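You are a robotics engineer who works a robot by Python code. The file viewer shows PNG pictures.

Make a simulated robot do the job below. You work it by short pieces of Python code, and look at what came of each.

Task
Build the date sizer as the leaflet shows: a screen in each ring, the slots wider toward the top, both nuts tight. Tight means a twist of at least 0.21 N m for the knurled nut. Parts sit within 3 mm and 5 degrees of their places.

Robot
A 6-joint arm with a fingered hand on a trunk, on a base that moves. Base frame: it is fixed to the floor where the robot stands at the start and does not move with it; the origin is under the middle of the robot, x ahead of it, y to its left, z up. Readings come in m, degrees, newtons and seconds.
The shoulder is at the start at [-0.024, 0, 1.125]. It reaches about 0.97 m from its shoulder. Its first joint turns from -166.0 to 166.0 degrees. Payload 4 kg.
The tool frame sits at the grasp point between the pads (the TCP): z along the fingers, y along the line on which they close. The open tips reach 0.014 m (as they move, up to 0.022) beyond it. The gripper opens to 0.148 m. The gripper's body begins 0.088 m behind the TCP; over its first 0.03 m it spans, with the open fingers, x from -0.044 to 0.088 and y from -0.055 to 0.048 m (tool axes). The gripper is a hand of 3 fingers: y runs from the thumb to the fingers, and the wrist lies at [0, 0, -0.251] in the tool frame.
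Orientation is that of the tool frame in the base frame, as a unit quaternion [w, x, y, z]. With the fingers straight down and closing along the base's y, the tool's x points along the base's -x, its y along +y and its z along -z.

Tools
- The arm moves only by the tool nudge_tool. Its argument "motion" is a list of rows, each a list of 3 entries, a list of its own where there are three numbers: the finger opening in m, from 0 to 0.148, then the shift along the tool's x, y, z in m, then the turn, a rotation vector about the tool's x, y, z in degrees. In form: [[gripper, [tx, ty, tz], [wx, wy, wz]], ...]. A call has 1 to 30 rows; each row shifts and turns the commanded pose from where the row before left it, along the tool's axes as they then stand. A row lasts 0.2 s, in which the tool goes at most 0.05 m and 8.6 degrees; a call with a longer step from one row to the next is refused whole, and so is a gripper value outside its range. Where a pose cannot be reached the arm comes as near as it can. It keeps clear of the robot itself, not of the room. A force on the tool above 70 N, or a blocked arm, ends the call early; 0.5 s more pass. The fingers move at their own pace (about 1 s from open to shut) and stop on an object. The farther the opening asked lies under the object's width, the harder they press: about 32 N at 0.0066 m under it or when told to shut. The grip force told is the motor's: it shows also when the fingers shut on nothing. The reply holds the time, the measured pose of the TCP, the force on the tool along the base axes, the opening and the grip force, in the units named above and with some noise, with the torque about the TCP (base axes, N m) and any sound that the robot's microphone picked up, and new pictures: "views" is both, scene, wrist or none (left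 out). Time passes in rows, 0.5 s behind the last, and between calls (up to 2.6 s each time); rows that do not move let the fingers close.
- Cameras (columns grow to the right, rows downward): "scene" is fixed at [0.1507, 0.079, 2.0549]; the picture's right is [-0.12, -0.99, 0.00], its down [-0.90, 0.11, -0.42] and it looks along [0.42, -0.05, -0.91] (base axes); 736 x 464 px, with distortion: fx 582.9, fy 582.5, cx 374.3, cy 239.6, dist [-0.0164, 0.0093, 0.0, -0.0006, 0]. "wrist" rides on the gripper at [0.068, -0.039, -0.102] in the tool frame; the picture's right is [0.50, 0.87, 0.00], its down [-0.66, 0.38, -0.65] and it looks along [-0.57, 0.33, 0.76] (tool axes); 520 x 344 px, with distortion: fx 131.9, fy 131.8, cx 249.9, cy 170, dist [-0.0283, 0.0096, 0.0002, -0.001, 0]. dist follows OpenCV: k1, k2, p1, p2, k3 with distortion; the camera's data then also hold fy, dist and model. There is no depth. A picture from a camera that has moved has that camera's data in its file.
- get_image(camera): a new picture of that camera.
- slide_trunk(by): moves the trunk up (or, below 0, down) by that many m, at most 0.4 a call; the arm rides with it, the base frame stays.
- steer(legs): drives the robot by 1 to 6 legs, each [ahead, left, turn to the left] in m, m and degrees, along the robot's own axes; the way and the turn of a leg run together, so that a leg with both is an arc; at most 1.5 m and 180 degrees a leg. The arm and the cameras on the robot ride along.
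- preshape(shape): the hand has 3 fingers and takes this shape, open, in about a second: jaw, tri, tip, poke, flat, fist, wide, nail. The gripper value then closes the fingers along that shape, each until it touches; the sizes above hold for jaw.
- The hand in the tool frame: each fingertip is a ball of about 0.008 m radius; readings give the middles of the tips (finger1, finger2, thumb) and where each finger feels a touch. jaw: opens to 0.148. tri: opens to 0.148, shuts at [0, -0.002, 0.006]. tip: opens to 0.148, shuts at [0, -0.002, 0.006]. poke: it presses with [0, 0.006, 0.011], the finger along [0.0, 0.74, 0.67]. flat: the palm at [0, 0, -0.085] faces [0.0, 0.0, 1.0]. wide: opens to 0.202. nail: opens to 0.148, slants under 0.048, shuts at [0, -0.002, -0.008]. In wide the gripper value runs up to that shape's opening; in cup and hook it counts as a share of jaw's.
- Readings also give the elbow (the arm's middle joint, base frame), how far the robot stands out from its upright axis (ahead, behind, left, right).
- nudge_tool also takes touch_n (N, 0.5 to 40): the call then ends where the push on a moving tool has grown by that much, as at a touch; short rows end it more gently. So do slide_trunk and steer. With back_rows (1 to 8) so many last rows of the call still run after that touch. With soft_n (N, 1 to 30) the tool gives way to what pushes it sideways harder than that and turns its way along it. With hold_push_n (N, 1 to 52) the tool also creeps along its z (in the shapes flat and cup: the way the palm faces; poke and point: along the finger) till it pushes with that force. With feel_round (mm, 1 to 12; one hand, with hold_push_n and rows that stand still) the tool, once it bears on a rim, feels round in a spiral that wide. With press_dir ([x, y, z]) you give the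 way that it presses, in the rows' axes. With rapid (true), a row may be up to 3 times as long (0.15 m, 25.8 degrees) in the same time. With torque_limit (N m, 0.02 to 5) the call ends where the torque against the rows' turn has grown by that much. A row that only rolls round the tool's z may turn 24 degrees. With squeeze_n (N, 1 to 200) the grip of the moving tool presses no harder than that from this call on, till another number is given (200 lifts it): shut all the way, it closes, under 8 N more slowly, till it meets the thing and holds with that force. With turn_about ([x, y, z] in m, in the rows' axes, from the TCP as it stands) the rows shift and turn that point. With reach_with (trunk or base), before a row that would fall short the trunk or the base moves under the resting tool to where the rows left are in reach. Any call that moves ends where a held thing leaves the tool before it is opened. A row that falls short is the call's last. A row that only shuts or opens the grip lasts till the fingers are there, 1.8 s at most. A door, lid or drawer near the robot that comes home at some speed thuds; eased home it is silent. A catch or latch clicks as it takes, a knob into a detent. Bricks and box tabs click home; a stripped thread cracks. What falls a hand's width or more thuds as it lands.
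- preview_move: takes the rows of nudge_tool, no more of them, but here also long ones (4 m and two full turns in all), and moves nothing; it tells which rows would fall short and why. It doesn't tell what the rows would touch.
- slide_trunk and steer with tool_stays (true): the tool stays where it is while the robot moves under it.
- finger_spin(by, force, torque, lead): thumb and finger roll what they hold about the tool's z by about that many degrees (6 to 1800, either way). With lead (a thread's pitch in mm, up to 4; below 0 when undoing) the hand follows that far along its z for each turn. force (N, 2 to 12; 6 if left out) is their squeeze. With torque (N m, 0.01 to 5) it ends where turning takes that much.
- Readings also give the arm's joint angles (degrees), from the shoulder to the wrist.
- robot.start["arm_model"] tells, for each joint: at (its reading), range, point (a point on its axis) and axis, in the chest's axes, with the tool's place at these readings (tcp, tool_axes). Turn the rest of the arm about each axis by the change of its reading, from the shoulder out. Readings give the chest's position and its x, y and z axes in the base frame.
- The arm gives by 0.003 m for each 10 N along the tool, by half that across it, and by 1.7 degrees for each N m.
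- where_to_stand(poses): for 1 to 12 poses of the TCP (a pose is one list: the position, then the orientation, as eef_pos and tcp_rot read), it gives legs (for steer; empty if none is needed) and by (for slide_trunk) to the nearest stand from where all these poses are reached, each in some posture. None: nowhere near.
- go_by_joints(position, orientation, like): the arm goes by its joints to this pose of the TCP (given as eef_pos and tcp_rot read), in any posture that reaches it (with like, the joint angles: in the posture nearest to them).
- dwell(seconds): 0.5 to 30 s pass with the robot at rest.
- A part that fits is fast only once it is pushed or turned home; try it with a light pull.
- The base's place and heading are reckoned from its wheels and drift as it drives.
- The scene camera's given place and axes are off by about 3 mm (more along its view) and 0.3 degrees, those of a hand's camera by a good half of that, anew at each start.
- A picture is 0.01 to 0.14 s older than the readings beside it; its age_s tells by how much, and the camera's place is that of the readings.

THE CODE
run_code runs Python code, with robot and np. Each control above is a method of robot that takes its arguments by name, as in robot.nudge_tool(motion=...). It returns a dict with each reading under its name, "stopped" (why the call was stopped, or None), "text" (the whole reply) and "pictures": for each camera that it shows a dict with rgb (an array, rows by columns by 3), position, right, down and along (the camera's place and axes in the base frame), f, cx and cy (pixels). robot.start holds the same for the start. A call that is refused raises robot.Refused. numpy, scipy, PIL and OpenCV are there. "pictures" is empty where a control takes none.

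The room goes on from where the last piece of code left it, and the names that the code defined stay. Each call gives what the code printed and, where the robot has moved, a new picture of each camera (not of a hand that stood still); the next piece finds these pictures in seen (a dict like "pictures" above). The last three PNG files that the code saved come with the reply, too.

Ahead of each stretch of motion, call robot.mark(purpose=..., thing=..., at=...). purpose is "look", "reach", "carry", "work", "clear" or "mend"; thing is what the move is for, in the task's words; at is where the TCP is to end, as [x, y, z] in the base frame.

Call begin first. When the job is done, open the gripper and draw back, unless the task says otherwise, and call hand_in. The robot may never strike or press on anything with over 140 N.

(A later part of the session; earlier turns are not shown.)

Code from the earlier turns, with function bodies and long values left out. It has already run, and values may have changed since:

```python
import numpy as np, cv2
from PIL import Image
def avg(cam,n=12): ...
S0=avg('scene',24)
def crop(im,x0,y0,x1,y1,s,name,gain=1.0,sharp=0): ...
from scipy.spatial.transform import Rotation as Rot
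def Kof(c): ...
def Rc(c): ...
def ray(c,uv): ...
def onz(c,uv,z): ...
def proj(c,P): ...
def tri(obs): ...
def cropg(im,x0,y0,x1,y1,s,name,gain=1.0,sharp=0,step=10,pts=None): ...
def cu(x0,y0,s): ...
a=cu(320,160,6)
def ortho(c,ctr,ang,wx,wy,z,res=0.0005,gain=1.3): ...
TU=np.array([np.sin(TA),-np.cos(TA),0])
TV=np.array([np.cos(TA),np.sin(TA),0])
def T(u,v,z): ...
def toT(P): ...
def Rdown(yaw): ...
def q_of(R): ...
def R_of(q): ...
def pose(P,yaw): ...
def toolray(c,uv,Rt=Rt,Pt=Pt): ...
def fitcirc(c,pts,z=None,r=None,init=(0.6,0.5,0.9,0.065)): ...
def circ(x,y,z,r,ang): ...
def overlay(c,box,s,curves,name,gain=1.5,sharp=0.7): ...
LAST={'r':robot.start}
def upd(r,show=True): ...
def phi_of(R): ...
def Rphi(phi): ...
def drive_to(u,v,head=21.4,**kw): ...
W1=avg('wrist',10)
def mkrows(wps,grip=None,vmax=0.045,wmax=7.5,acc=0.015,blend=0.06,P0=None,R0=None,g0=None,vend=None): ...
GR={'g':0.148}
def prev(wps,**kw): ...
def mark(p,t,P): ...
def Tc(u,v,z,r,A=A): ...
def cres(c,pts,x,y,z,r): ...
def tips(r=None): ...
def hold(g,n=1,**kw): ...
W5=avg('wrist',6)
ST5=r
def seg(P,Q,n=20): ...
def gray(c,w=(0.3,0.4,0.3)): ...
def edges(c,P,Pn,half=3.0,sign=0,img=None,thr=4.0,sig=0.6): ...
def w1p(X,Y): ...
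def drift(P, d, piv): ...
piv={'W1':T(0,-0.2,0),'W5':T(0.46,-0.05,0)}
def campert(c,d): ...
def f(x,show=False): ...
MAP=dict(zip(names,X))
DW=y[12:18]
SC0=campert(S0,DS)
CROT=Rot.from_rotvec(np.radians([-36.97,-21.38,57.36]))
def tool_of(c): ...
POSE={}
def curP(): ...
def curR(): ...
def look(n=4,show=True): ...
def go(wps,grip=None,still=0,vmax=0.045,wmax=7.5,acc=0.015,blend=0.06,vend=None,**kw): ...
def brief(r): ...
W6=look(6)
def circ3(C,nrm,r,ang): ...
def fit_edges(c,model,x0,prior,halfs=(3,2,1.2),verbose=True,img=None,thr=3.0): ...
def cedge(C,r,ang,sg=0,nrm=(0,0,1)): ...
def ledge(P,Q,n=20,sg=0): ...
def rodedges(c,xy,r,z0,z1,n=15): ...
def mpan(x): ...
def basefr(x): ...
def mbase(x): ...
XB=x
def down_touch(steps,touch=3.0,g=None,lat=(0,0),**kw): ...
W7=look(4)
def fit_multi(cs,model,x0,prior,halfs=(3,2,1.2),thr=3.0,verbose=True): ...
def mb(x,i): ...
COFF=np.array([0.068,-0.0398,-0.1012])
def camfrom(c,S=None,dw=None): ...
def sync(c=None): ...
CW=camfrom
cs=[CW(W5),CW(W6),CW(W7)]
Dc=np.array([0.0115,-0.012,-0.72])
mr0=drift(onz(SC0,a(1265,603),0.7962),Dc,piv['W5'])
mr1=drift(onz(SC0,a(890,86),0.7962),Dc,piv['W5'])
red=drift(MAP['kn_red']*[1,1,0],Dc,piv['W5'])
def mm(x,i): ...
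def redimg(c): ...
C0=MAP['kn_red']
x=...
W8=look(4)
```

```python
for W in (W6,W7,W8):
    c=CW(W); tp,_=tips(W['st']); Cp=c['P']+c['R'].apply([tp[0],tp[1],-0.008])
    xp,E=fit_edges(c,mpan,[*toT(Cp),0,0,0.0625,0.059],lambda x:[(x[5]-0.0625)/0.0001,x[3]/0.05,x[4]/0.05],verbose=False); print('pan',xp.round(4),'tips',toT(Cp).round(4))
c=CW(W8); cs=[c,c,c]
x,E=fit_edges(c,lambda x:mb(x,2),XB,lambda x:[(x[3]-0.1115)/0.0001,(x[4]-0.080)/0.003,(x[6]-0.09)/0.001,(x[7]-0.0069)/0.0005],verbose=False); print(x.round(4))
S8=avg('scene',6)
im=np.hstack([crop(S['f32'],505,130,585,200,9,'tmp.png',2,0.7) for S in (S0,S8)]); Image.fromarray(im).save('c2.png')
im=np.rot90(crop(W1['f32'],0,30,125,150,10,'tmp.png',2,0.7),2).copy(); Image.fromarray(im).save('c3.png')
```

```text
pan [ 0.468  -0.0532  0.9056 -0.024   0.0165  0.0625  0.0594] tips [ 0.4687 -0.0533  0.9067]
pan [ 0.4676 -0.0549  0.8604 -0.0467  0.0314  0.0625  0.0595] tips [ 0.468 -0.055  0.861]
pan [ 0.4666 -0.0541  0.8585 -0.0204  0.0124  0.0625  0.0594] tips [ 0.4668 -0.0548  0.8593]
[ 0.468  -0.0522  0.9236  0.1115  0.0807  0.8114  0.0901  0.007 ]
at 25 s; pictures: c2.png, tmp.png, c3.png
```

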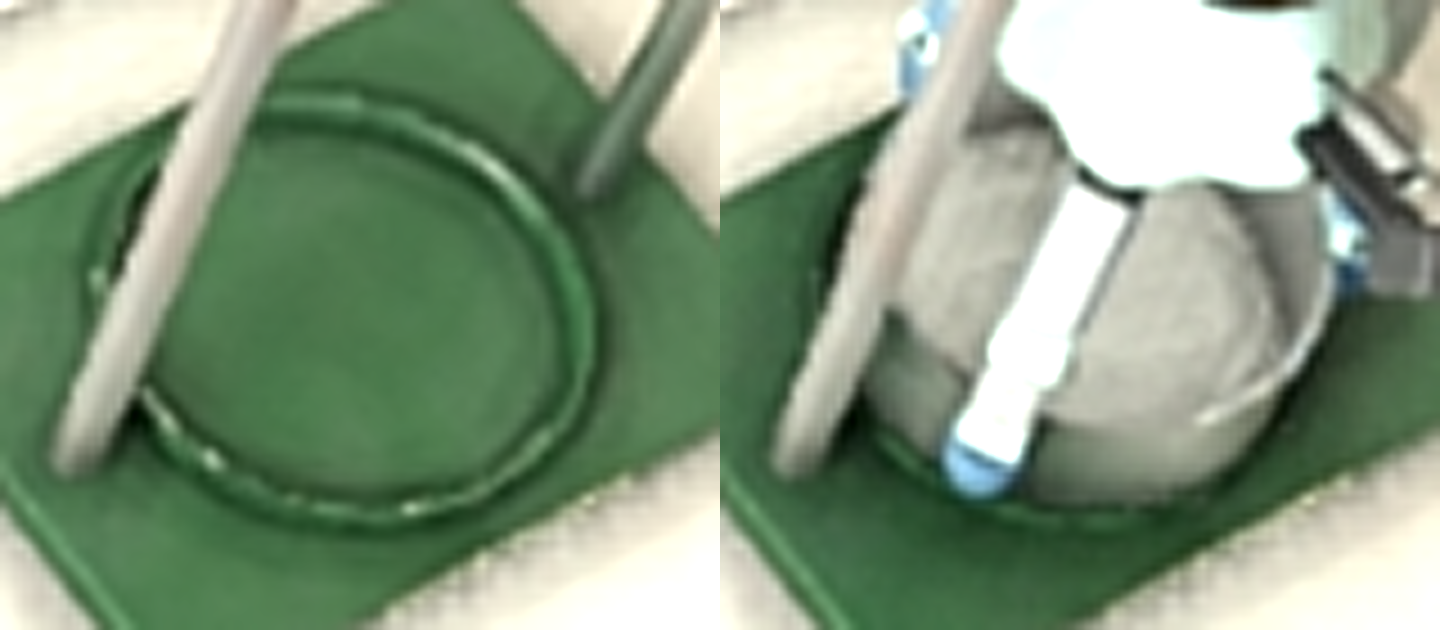

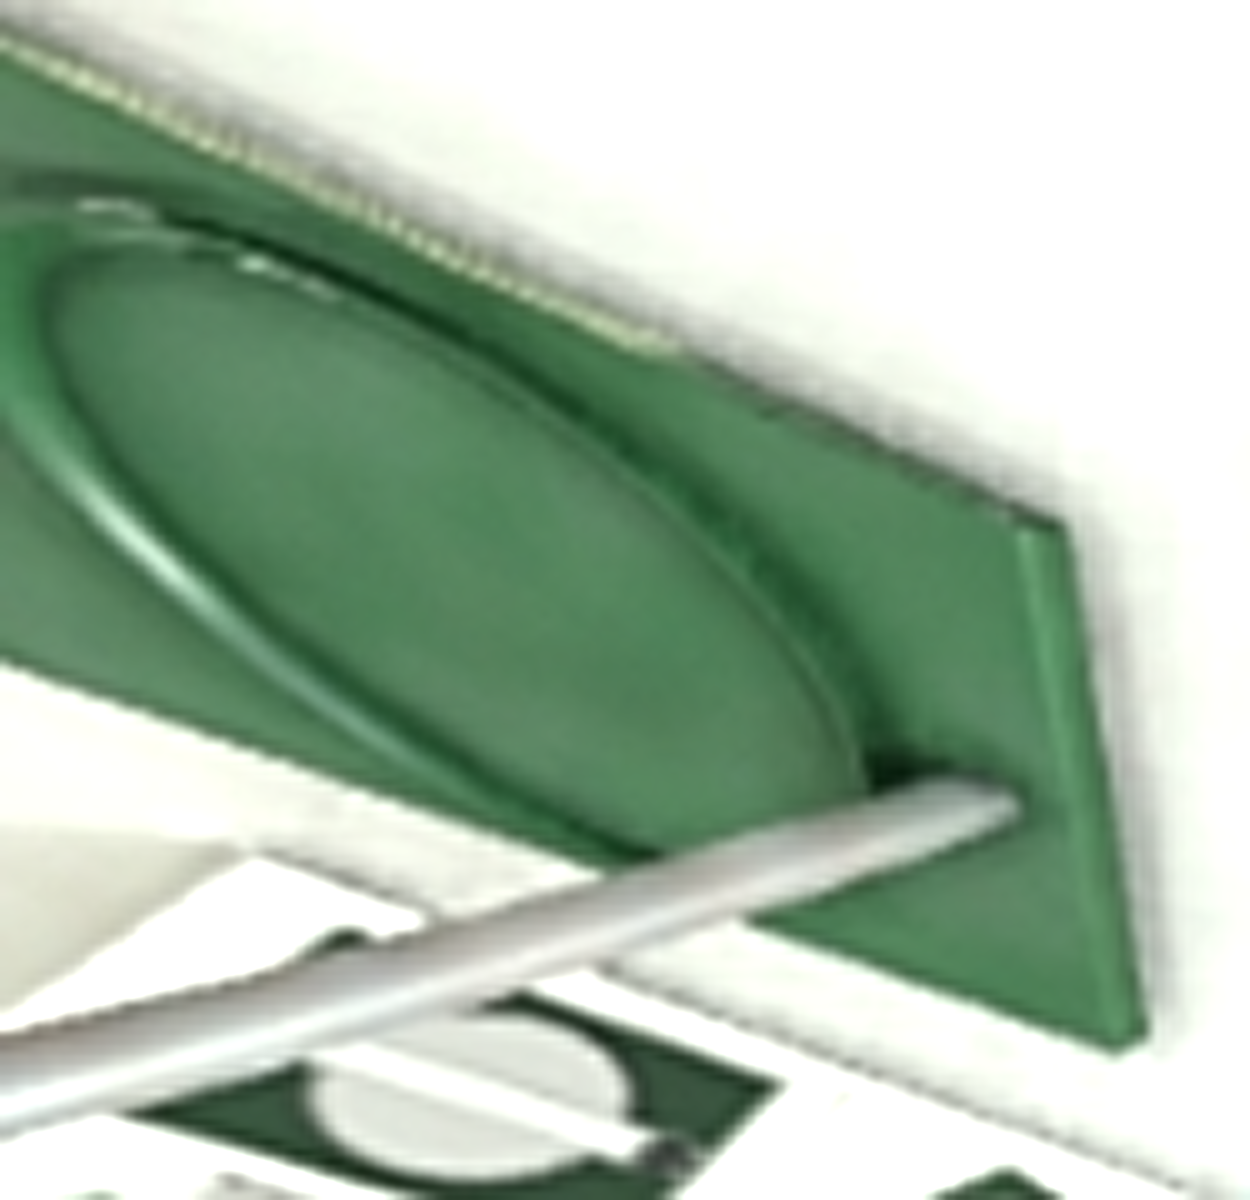

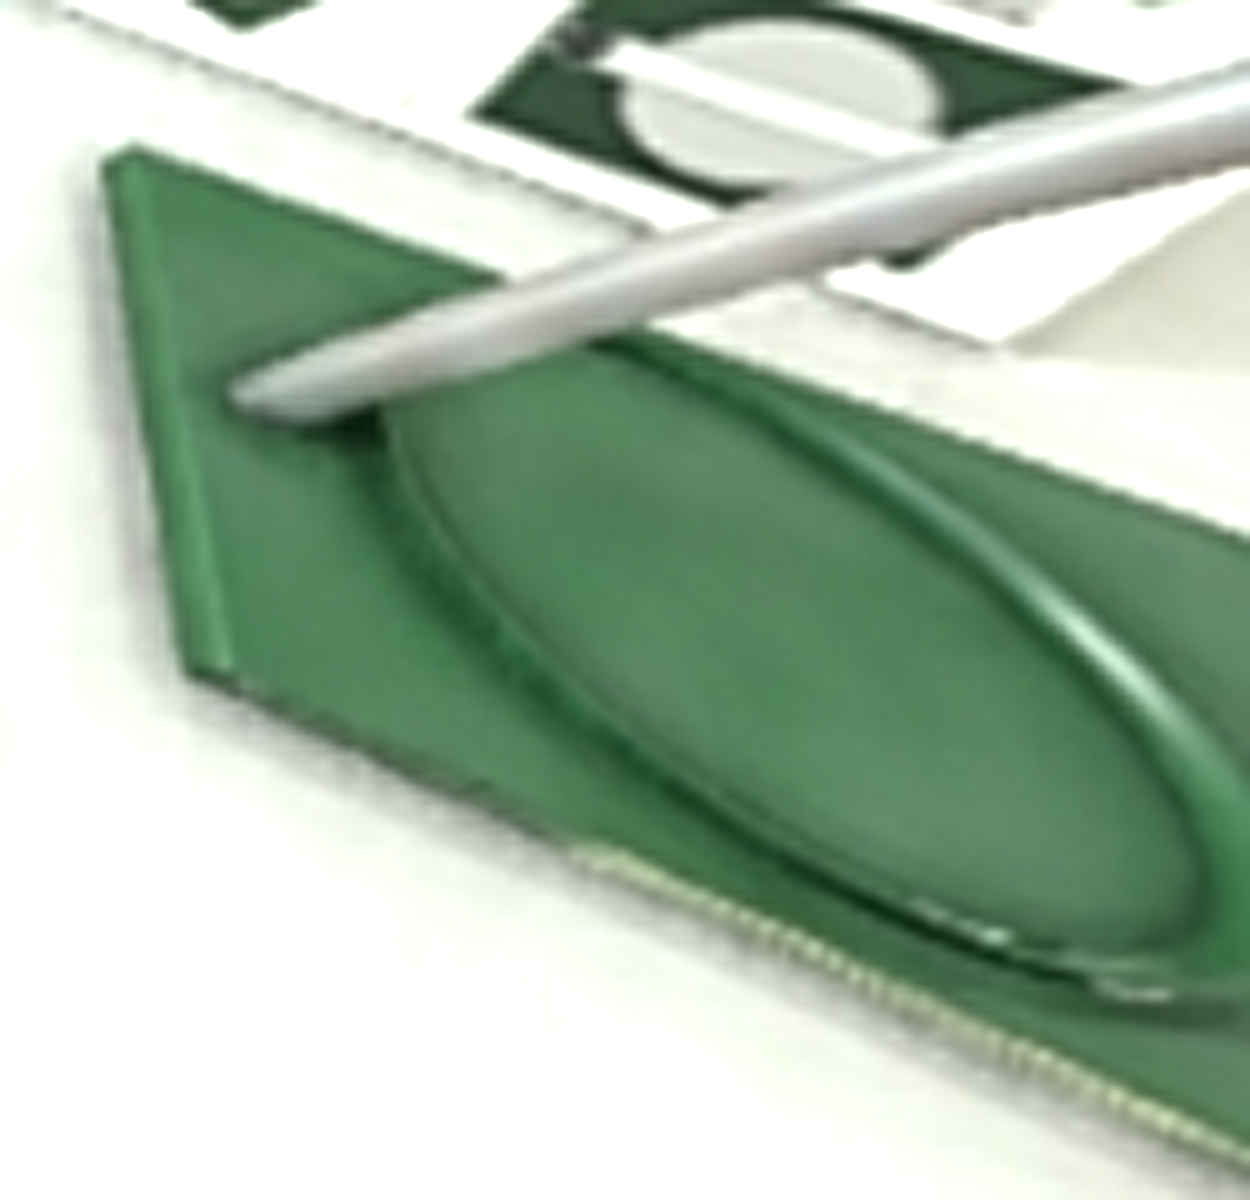

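```python
def press(force=7,n=7,lat=(0,0),g=None,**kw):
    sync(); R=curR(); g=GR['g'] if g is None else g
    d=[float(v) for v in R.inv().apply((lat[0]*TU+lat[1]*TV))]
    rows=([[g,d,[0,0,0]]] if any(lat) else [])+[[g,[0,0,0],[0,0,0]]]*n
    r=upd(robot.nudge_tool(motion=rows,hold_push_n=force,**kw)); GR['g']=g; return r
mark('work','pan',T(0.4668,-0.0498,0.844))
r=press(7,7,(0.001,0.002))
W9=look(4); c=CW(W9); tp,_=tips(); Cp=c['P']+c['R'].apply([tp[0],tp[1],-0.008])
xp,E=fit_edges(c,mpan,[*toT(Cp),0,0,0.0625,0.059],lambda x:[(x[5]-0.0625)/0.0001,x[3]/0.05,x[4]/0.05],verbose=False); print('pan',xp.round(4),'tips',toT(Cp).round(4))
cropg(W9['f32'],185,60,315,135,8,'c1.png',3,0.7)
```

```text
t 27.0 stop None | T [ 0.467  -0.0497  0.8477] phi 1.1 tilt [-0.1   0.05] F [-0.1, 0.5, 4.4] M [0.24, 0.12, 0.02] gap 0.1197 grip 17.8
    mean force [-0.2, -0.09, 4.29]
    touch [[0.0548, 0.0282, 0.0057], [-0.0516, 0.0282, 0.0073], [0.0011, -0.0641, -0.0017]]
settled T [ 0.467  -0.0497  0.8477] phi 1.1 tilt [-0.17  0.07]
pan [ 0.4678 -0.0525  0.8553 -0.0052  0.0043  0.0625  0.0594] tips [ 0.4682 -0.0524  0.8557]
at 27 s; pictures: scene, wrist, c1.png
```

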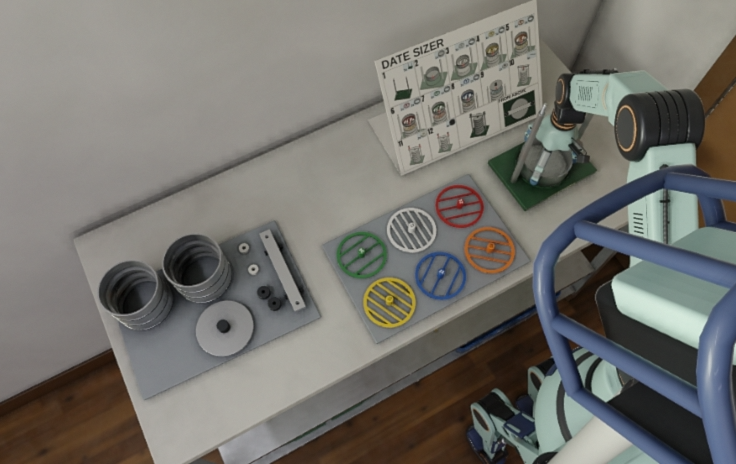

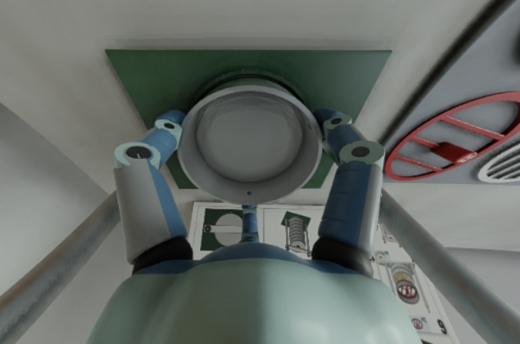

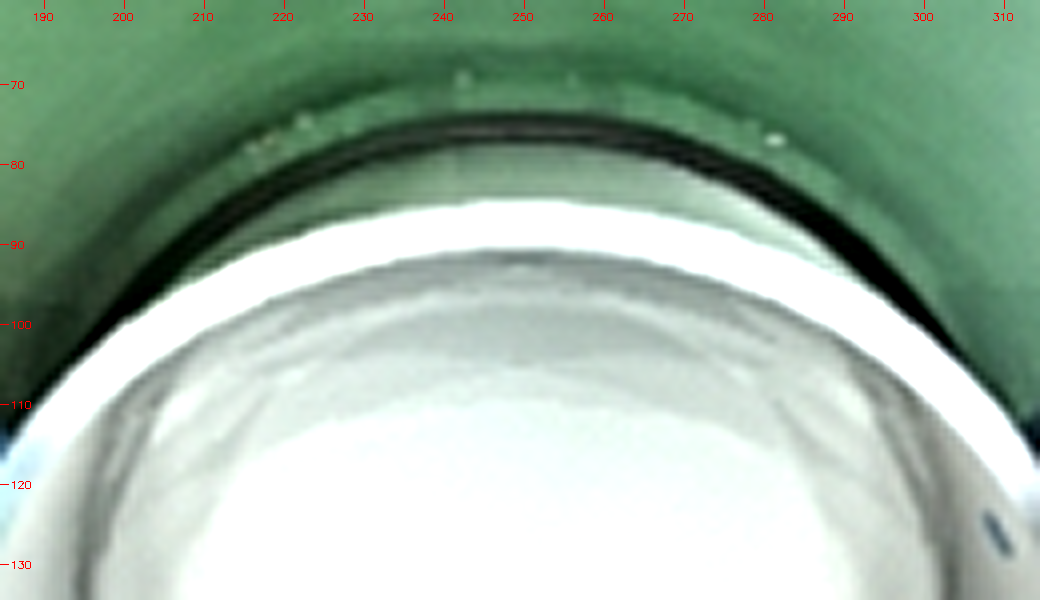

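```python
BZ={'pan':0.8553}
mark('clear','pan',T(0.467,-0.17,0.93))
r=hold(0.142)
P=toT(curP())
r=go([(T(P[0],P[1],0.905),1.1,0.148),(T(P[0]-0.003,-0.19,0.94),3),(T(0.3,-0.2,0.96),8),(T(0.04,-0.06,0.985),20)],grip=0.142,blend=0.07)
W10=look(4); S10=avg('scene',4)
mark('reach','ring',T(-0.395,0.075,0.905))
r=drive_to(-0.205,-0.54,head=21.4)
W11=look(4)
cropg(S10['f32'],490,115,600,215,9,'c2.png',2,0.7)
Image.fromarray(np.rot90(np.clip(cv2.resize(W11['f32'],None,fx=3,fy=3,interpolation=cv2.INTER_CUBIC)*1.3,0,255).astype(np.uint8),2).copy()).save('w.png')
```

```text
t 29.0 stop None | T [ 0.467  -0.0497  0.848 ] phi 1.1 tilt [-0.41  0.19] F [0.2, 0.4, -0.5] M [0.01, 0.0, -0.04] gap 0.1422 grip 0.1
    mean force [-0.03, -0.08, -0.13]
t 32.9 stop None | T [ 0.039  -0.0583  0.9771] phi 20.0 tilt [ 0.66 -0.19] F [-0.4, 0.7, -1.0] M [-0.04, -0.03, 0.01] gap 0.148 grip 0.0
settled T [ 0.039  -0.0583  0.9771] phi 19.9 tilt [ 0.63 -0.24]
t 37.1 stop None | T [-0.4136 -0.0572  0.9782] phi 20.1 tilt [ 0.33 -0.09] F [0.0, 0.9, -0.2] M [-0.02, 0.03, -0.02] gap 0.148 grip 0.0
leg [ 0.004  0.436 -0.3  ] robot T [-0.223  -0.5389  0.    ] 21.7 out [0.574, 0.278, 0.336, 0.26]
settled T [-0.4136 -0.0572  0.9782] phi 20.1 tilt [ 0.37 -0.04]
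at 37 s; pictures: scene, wrist, c2.png, w.png
```

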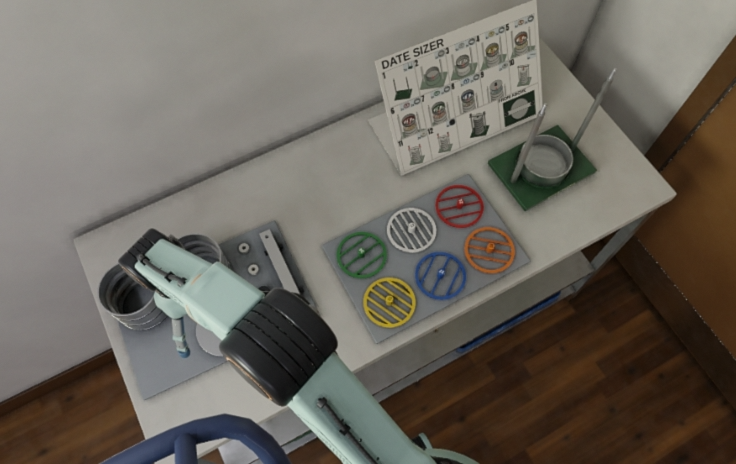

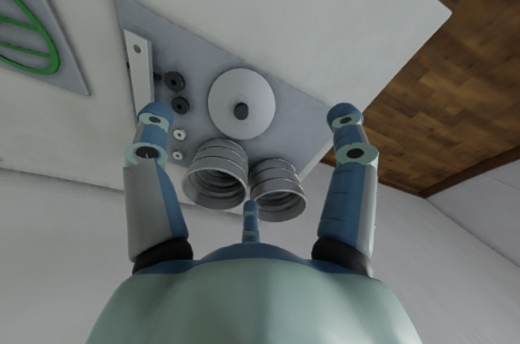

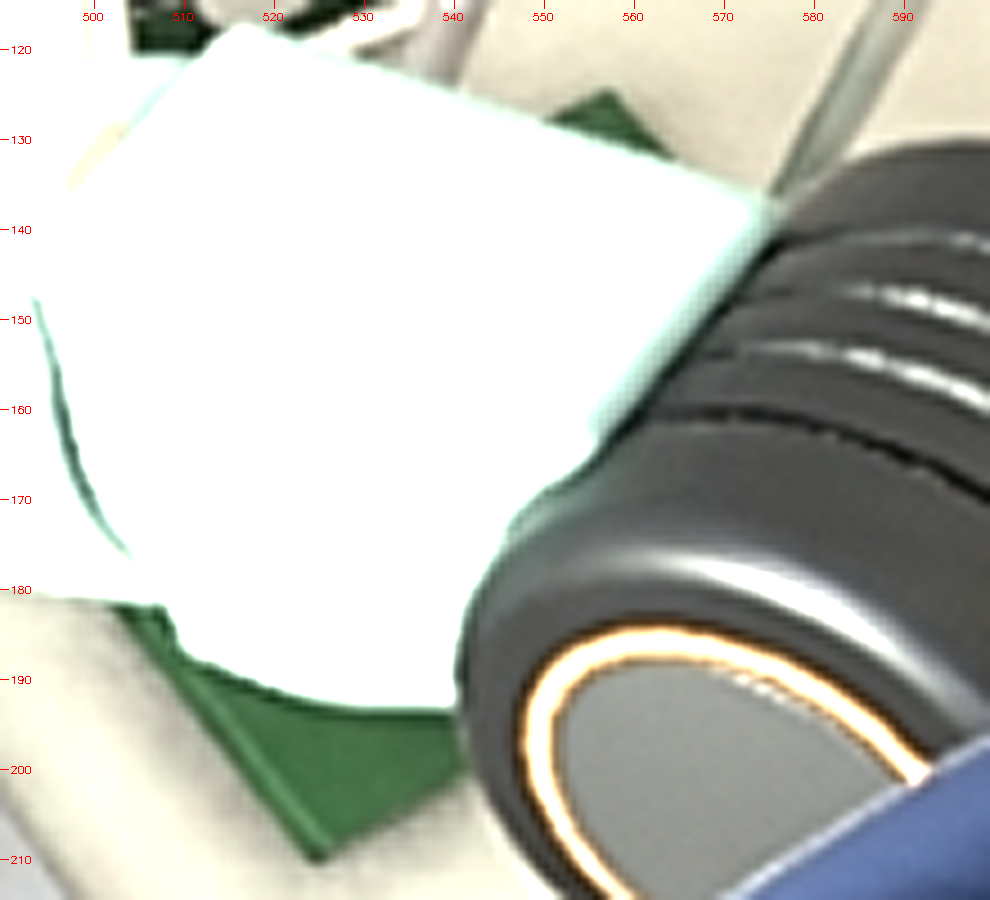

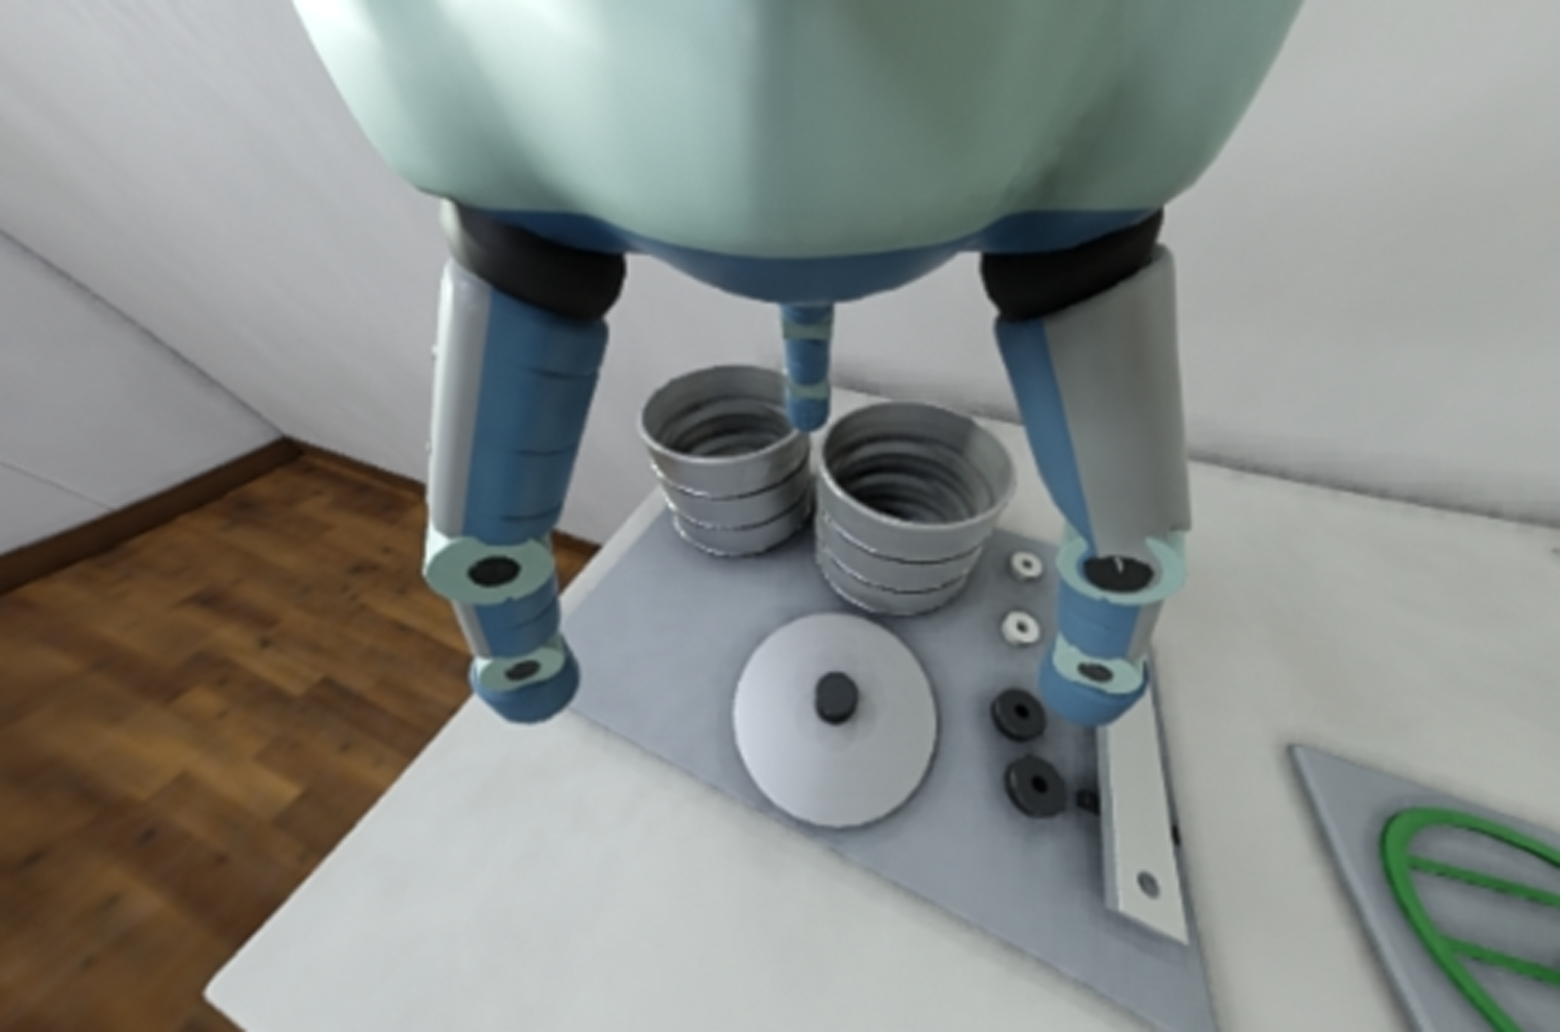

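```python
# mask of the hand in the wrist picture is avoided by choosing the arcs
def gradmag(c,sig=1.0):
    g=cv2.GaussianBlur(c['f32'],(0,0),sig); gx=cv2.Sobel(g,cv2.CV_32F,1,0)/8; gy=cv2.Sobel(g,cv2.CV_32F,0,1)/8; return gx,gy
def score(c,G,M,cap=12):
    s=0;n_=0
    for P,Pn,sg in M:
        uv=proj(c,P); t=proj(c,Pn)-uv; t/=np.linalg.norm(t,axis=1,keepdims=True); u=uv.astype(np.float32)
        gx=cv2.remap(G[0],u[None,:,0],u[None,:,1],cv2.INTER_LINEAR)[0]; gy=cv2.remap(G[1],u[None,:,0],u[None,:,1],cv2.INTER_LINEAR)[0]
        d=np.abs(gx*t[:,1:2]-gy*t[:,0:1]).mean(1); s+=np.minimum(d,cap).sum(); n_+=len(d)
    return s/n_
def search(c,model,x0,rng=0.03,step=0.002,sig=0.8):
    G=gradmag(c,sig); best=[]
    for du in np.arange(-rng,rng+1e-9,step):
        for dv in np.arange(-rng,rng+1e-9,step):
            x=np.array(x0,float); x[0]+=du; x[1]+=dv; best.append((score(c,G,model(x)),x))
    best.sort(key=lambda t:-t[0]); return best[0][1]
RO,RI,PIT=0.0625,0.0594,0.033
def mring(x,n=3):
    C=T(*x[:3]); out=[cedge(C,RO,np.r_[0:360:6]),cedge(C,RI,np.r_[190:350:6])]
    return out
def mstack(x,n=3,azi=270):
    C=T(*x[:3]); out=mring(x)
    for k in range(1,n+1): out.append(cedge(C-[0,0,k*PIT],RO,np.r_[azi-60:azi+60:6]))
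    return out
c=CW(W11)
x0=search(c,mstack,[-0.404,0.079,0.913]); print(x0)
x,E=fit_edges(c,mring,x0,lambda x:[(x[2]-0.913)/0.005],halfs=(2,1.2,0.8)); print(x.round(4)); XR=x
x1=search(c,mstack,[x[0]-0.139,x[1]+0.005,x[2]],0.01); x1,E=fit_edges(c,mring,x1,lambda x:[(x[2]-0.913)/0.005],halfs=(2,1.2,0.8)); print(x1.round(4))
overlay(c,(160,120,330,240),8,[m[0] for m in mstack(x)+mstack(x1)],'ov.png',1.4)
prev([(T(x[0],x[1],0.96),20),(T(x[0],x[1],0.905),20)])
```

```text
[-0.394  0.083  0.913]
  edges [(26, 60, 0.17), (20, 27, 0.17)]
[-0.3914  0.0863  0.9089]
  edges [(42, 60, 0.12), (12, 27, 0.21)]
[-0.5344  0.0951  0.9087]
7 every row is in reach
fingertips at the last pose, as now bent (base frame): [[0.61, 0.421, 0.898], [0.749, 0.449, 0.898], [0.704, 0.315, 0.898]]
at 37 s; pictures: scene, wrist, ov.png
```

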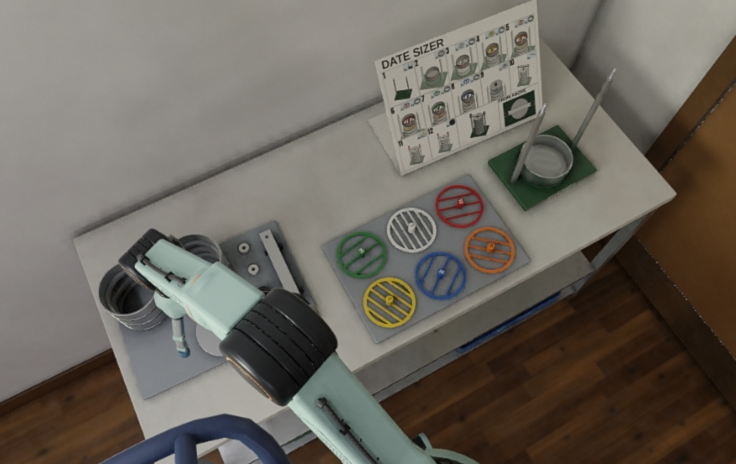

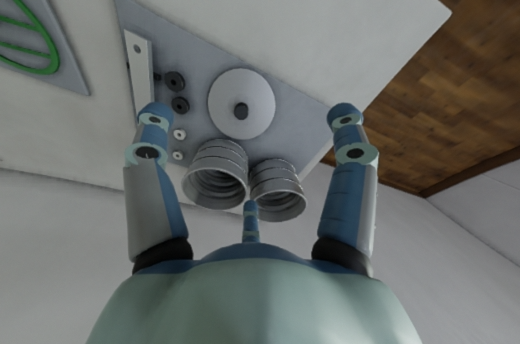

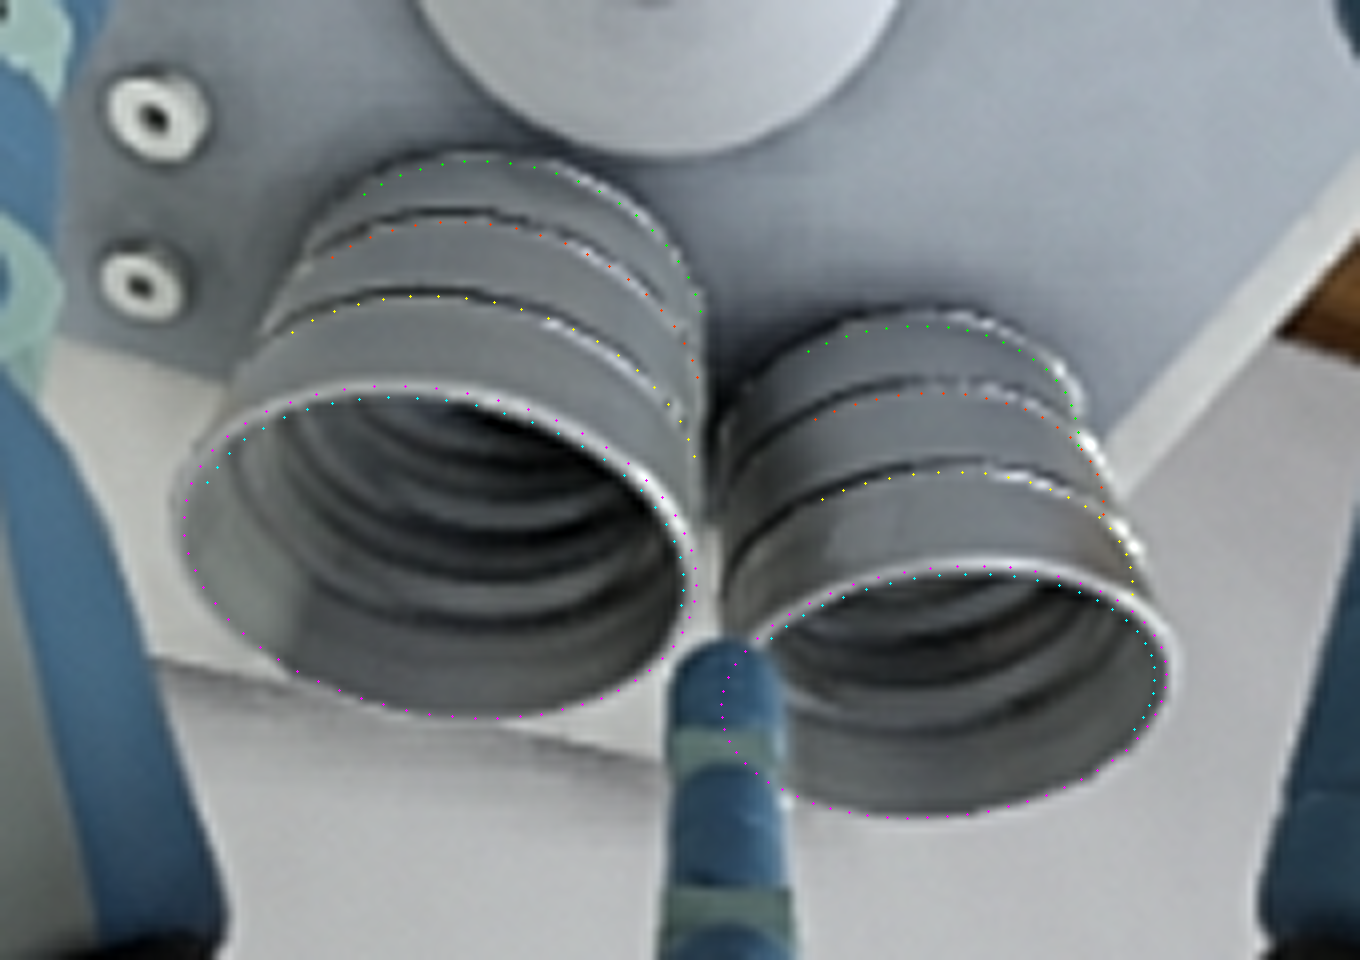

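```python
def mring(x,azi=270):
    C=T(*x[:3]); return [cedge(C,RI,np.r_[0:360:5],-1),cedge(C,RO,np.r_[azi-50:azi+50:5],1)]
def mst(x):
    C=T(*x[:3]); return mring(x)+[cedge(C-[0,0,k*x[3]],RO,np.r_[215:300:5],-0) for k in (1,2,3)]
x,E=fit_edges(c,mring,[-0.391,0.081,0.913],lambda x:[(x[2]-0.913)/0.005],halfs=(2,1.2,0.8)); print(x.round(4)); XR=x
x1,E=fit_edges(c,lambda x:mring(x,300),[-0.531,0.089,0.913],lambda x:[(x[2]-0.913)/0.005],halfs=(2,1.2,0.8)); print(x1.round(4))
overlay(c,(160,120,330,240),8,[m[0] for m in mst([*x,0.034])+mst([*x1,0.034])],'ov.png',1.4)
```

```text
edges [(69, 72, 0.11), (7, 20, 0.64)]
[-0.39    0.0804  0.915 ]
  edges [(58, 72, 0.1), (0, 20, None)]
[-0.5314  0.0881  0.9142]
at 37 s; pictures: ov.png
```

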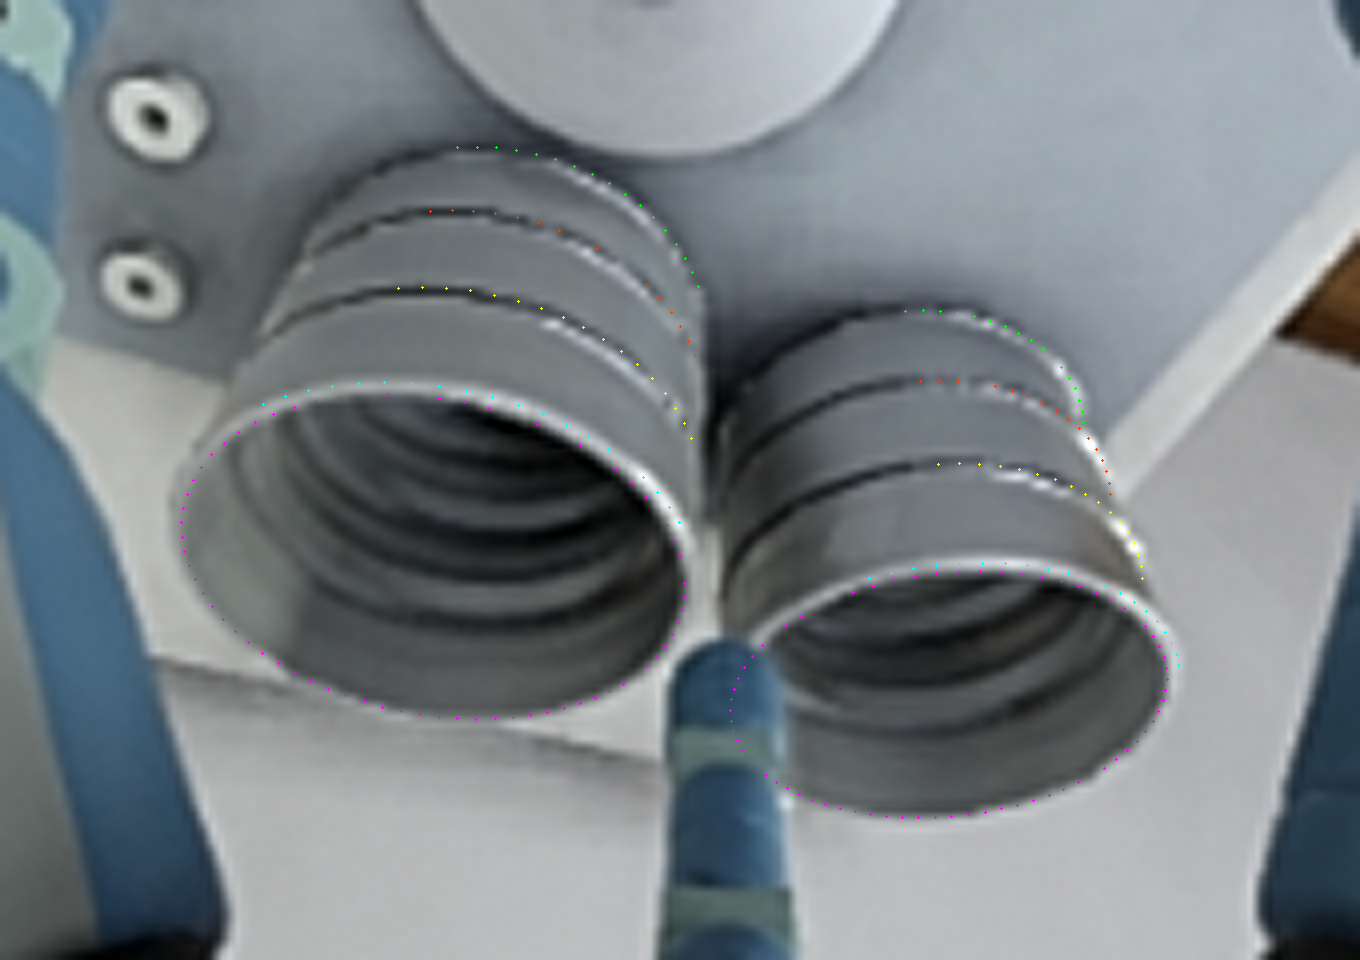

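```python
mark('reach','ring',T(XR[0],XR[1],0.906))
r=go([(T(XR[0],XR[1]-0.01,0.968),20),(T(XR[0],XR[1],0.945),20)],blend=0.04,vend=0.008)
W12=look(4); c=CW(W12)
x,E=fit_edges(c,mring,XR,lambda x:[(x[2]-0.914)/0.005],halfs=(4,2,1.2,0.8)); print(x.round(4)); XR=x
overlay(c,(130,50,370,250),5,[m[0] for m in mring(x)],'ov.png',1.4)
```

```text
t 38.8 stop None | T [-0.387   0.0826  0.9463] phi 20.0 tilt [-0.06 -0.22] F [0.4, -0.5, -0.1] M [0.02, -0.01, 0.0] gap 0.148 grip 0.0
settled T [-0.387   0.0826  0.9463] phi 20.0 tilt [-0.06 -0.28]
  edges [(70, 72, 0.11), (15, 20, 0.3)]
[-0.3899  0.0801  0.9141]
at 39 s; pictures: scene, wrist, ov.png
```

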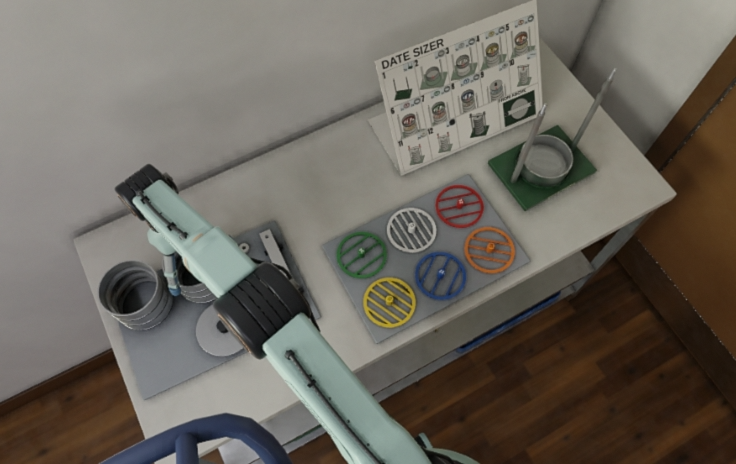

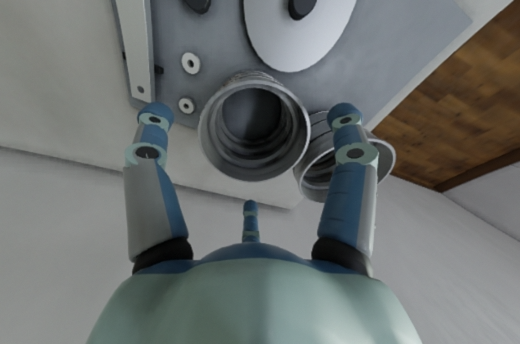

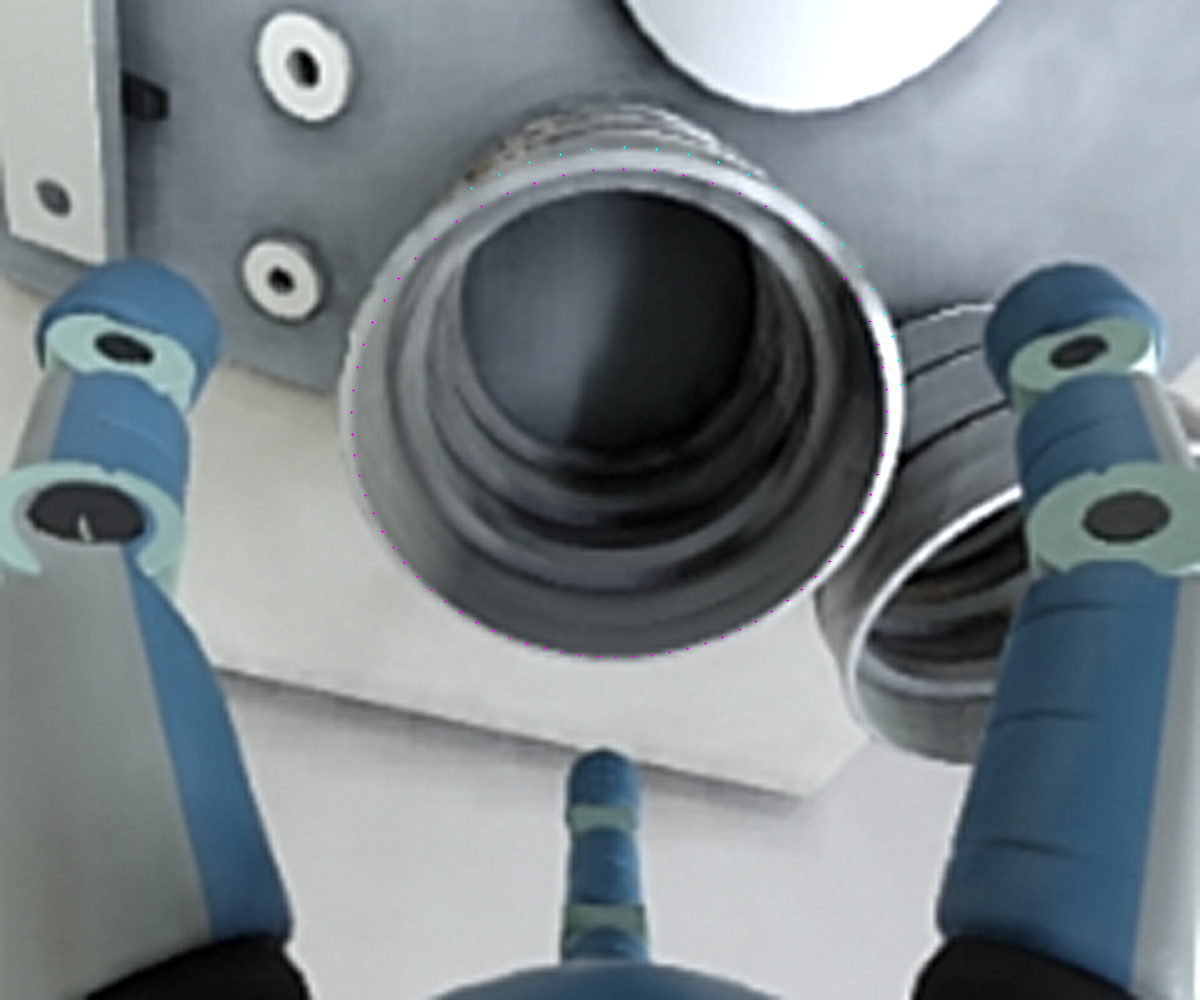

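```python
P=toT(curP()); e=np.array([XR[0]-P[0],XR[1]-P[1]])*0.6
r=go([(T(P[0]+e[0],P[1]+e[1],XR[2]-0.008),20)],vmax=0.02,acc=0.01)
r=hold(0.10,squeeze_n=18); print(tips()[0].round(4))
def held(W,show=True,z0=-0.008):
    c=CW(W); tp,_=tips(W['st']); Cp=c['P']+c['R'].apply([tp[0],tp[1],z0]); az=270+phi_of(c['R'])
    def m(x):
        C=T(*x[:3]); nrm=np.array([0,0,1])+x[3]*TU+x[4]*TV
        return [cedge(C,RO,az+np.r_[110:170:4,190:255:4],0,nrm),cedge(C,RI,az+np.r_[-70:70:4],-1,nrm),cedge(C,RO,az+np.r_[-35:35:4],0,nrm)]
    x,E=fit_edges(c,m,[*toT(Cp),0,0],lambda x:[x[3]/0.03,x[4]/0.03],verbose=False)
    if show: print('held ring',x.round(4),'tips',toT(Cp).round(4),'rel TCP',(x[:3]-toT(c['P'])).round(4))
    return x,m
W13=look(4); xh,m=held(W13)
overlay(CW(W13),(130,50,370,250),5,[q[0] for q in m(xh)],'ov.png',1.4)
```

```text
t 40.1 stop None | T [-0.3898  0.0805  0.9023] phi 20.2 tilt [0.2 0.3] F [0.3, 0.0, -0.8] M [-0.03, -0.03, 0.04] gap 0.148 grip 0.1
t 41.4 stop None | T [-0.3898  0.0808  0.9039] phi 20.1 tilt [0.28 0.16] F [0.6, 0.8, 0.2] M [-0.07, -0.04, 0.0] gap 0.1207 grip 17.6
    mean force [-0.32, 0.34, 0.47]
    touch [[0.0534, 0.0307, 0.0072], [-0.0524, 0.0285, 0.0058], [-0.0001, -0.0636, 0.0045]]
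[ 0.0008 -0.0024  0.0669]
settled T [-0.3898  0.0808  0.9039] phi 20.2 tilt [0.25 0.25]
held ring [-0.3884  0.0794  0.9124  0.0088  0.0158] tips [-0.3876  0.0795  0.9119] rel TCP [ 0.0014 -0.0014  0.0085]
at 41 s; pictures: scene, wrist, ov.png
```

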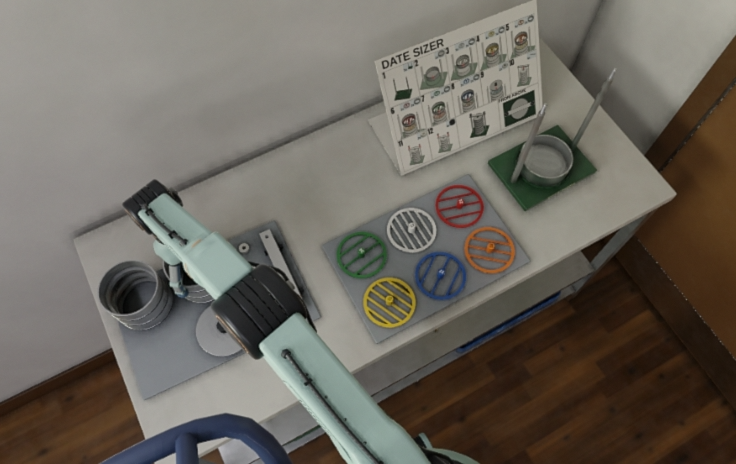

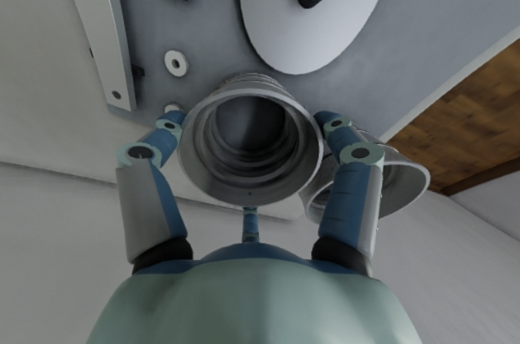

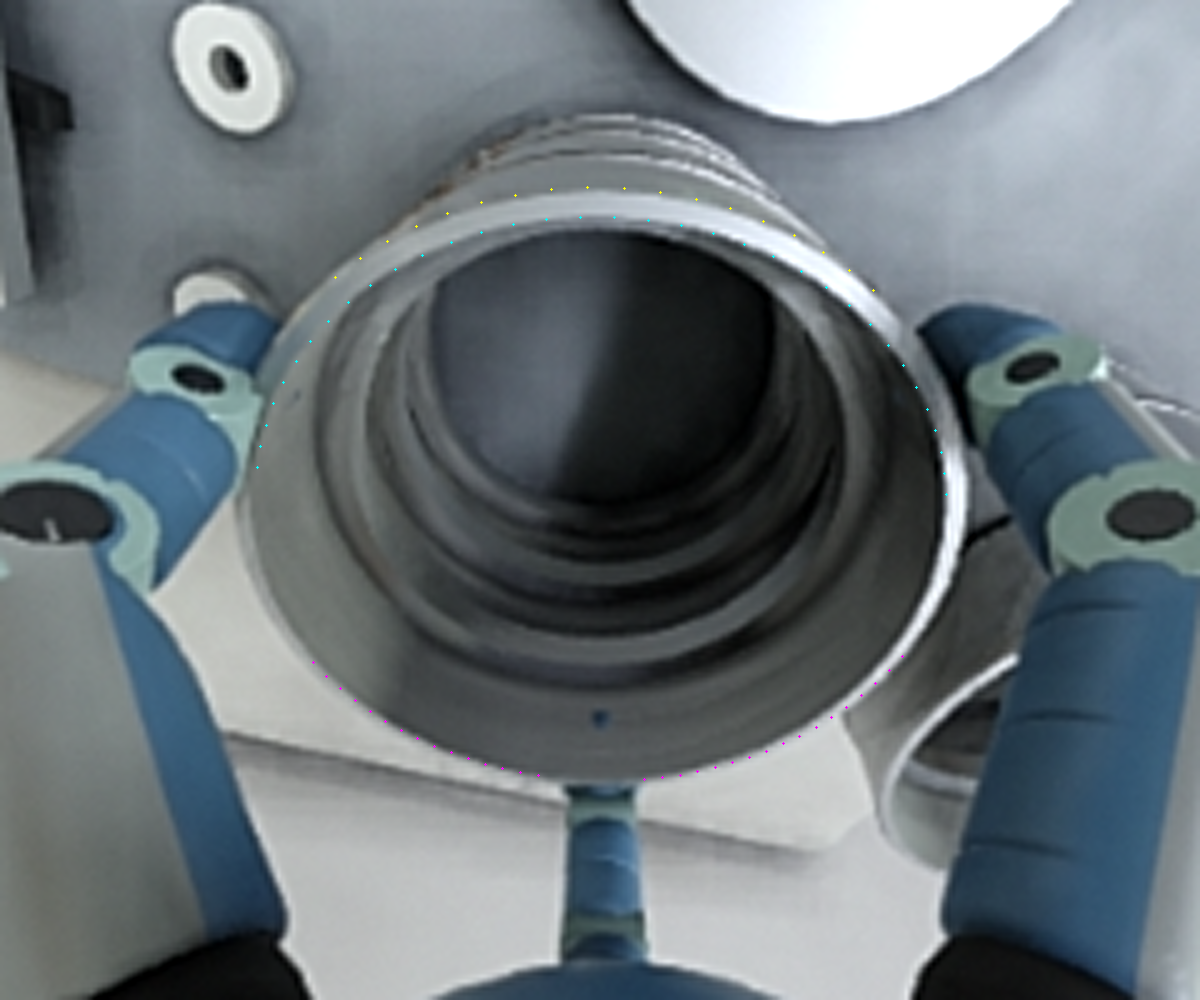

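```python
def rot180(W,name='w.png',gain=1.4,s=3):
    Image.fromarray(np.rot90(np.clip(cv2.resize(W['f32'],None,fx=s,fy=s,interpolation=cv2.INTER_CUBIC)*gain,0,255).astype(np.uint8),2).copy()).save(name)
def robT(): x,y,h=LAST['r']['robot x, y, heading']; return toT([x,y,0]),h
P=toT(curP()); rb,h=robT()
mark('carry','ring',T(0.467,-0.052,0.881))
uR=0.225
r=go([(T(P[0],P[1],P[2]+0.05),20),(T(P[0]+0.12,P[1]-0.11,P[2]+0.06),15),(T(0.467-(uR-rb[0]),-0.19,0.93),1)],grip=0.10,blend=0.025,acc=0.012)
print(tips()[0].round(4))
S14=avg('scene',2)
r=drive_to(uR-0.01,-0.54,head=21.4)
W14=look(6); rot180(W14)
cropg(S14['f32'],90,215,330,405,4,'c2.png',1.5,0.7)
```

```text
t 44.9 stop None | T [ 0.0199 -0.1912  0.9274] phi 0.9 tilt [-0.3  -0.11] F [-0.1, -0.4, -1.3] M [-0.01, 0.04, 0.0] gap 0.1207 grip 17.8
    touch [[0.0547, 0.0301, 0.0068], [-0.0526, 0.0279, 0.0079], [-0.0002, -0.0643, 0.0005]]
[ 0.0008 -0.0024  0.0669]
t 49.2 stop None | T [ 0.4633 -0.1896  0.9283] phi 1.5 tilt [-0.15 -0.06] F [-0.6, -0.2, -0.9] M [0.03, 0.01, -0.02] gap 0.1211 grip 18.2
    touch [[0.0537, 0.0277, 0.0072], [-0.0533, 0.0273, 0.008], [0.0, -0.0649, -0.0001]]
leg [-0.002 -0.438 -0.3  ] robot T [ 0.2252 -0.5422  0.    ] 21.9 out [0.43, 0.278, 0.334, 0.318]
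settled T [ 0.4633 -0.1896  0.9283] phi 1.4 tilt [-0.2  -0.08]
at 49 s; pictures: scene, wrist, w.png, c2.png
```

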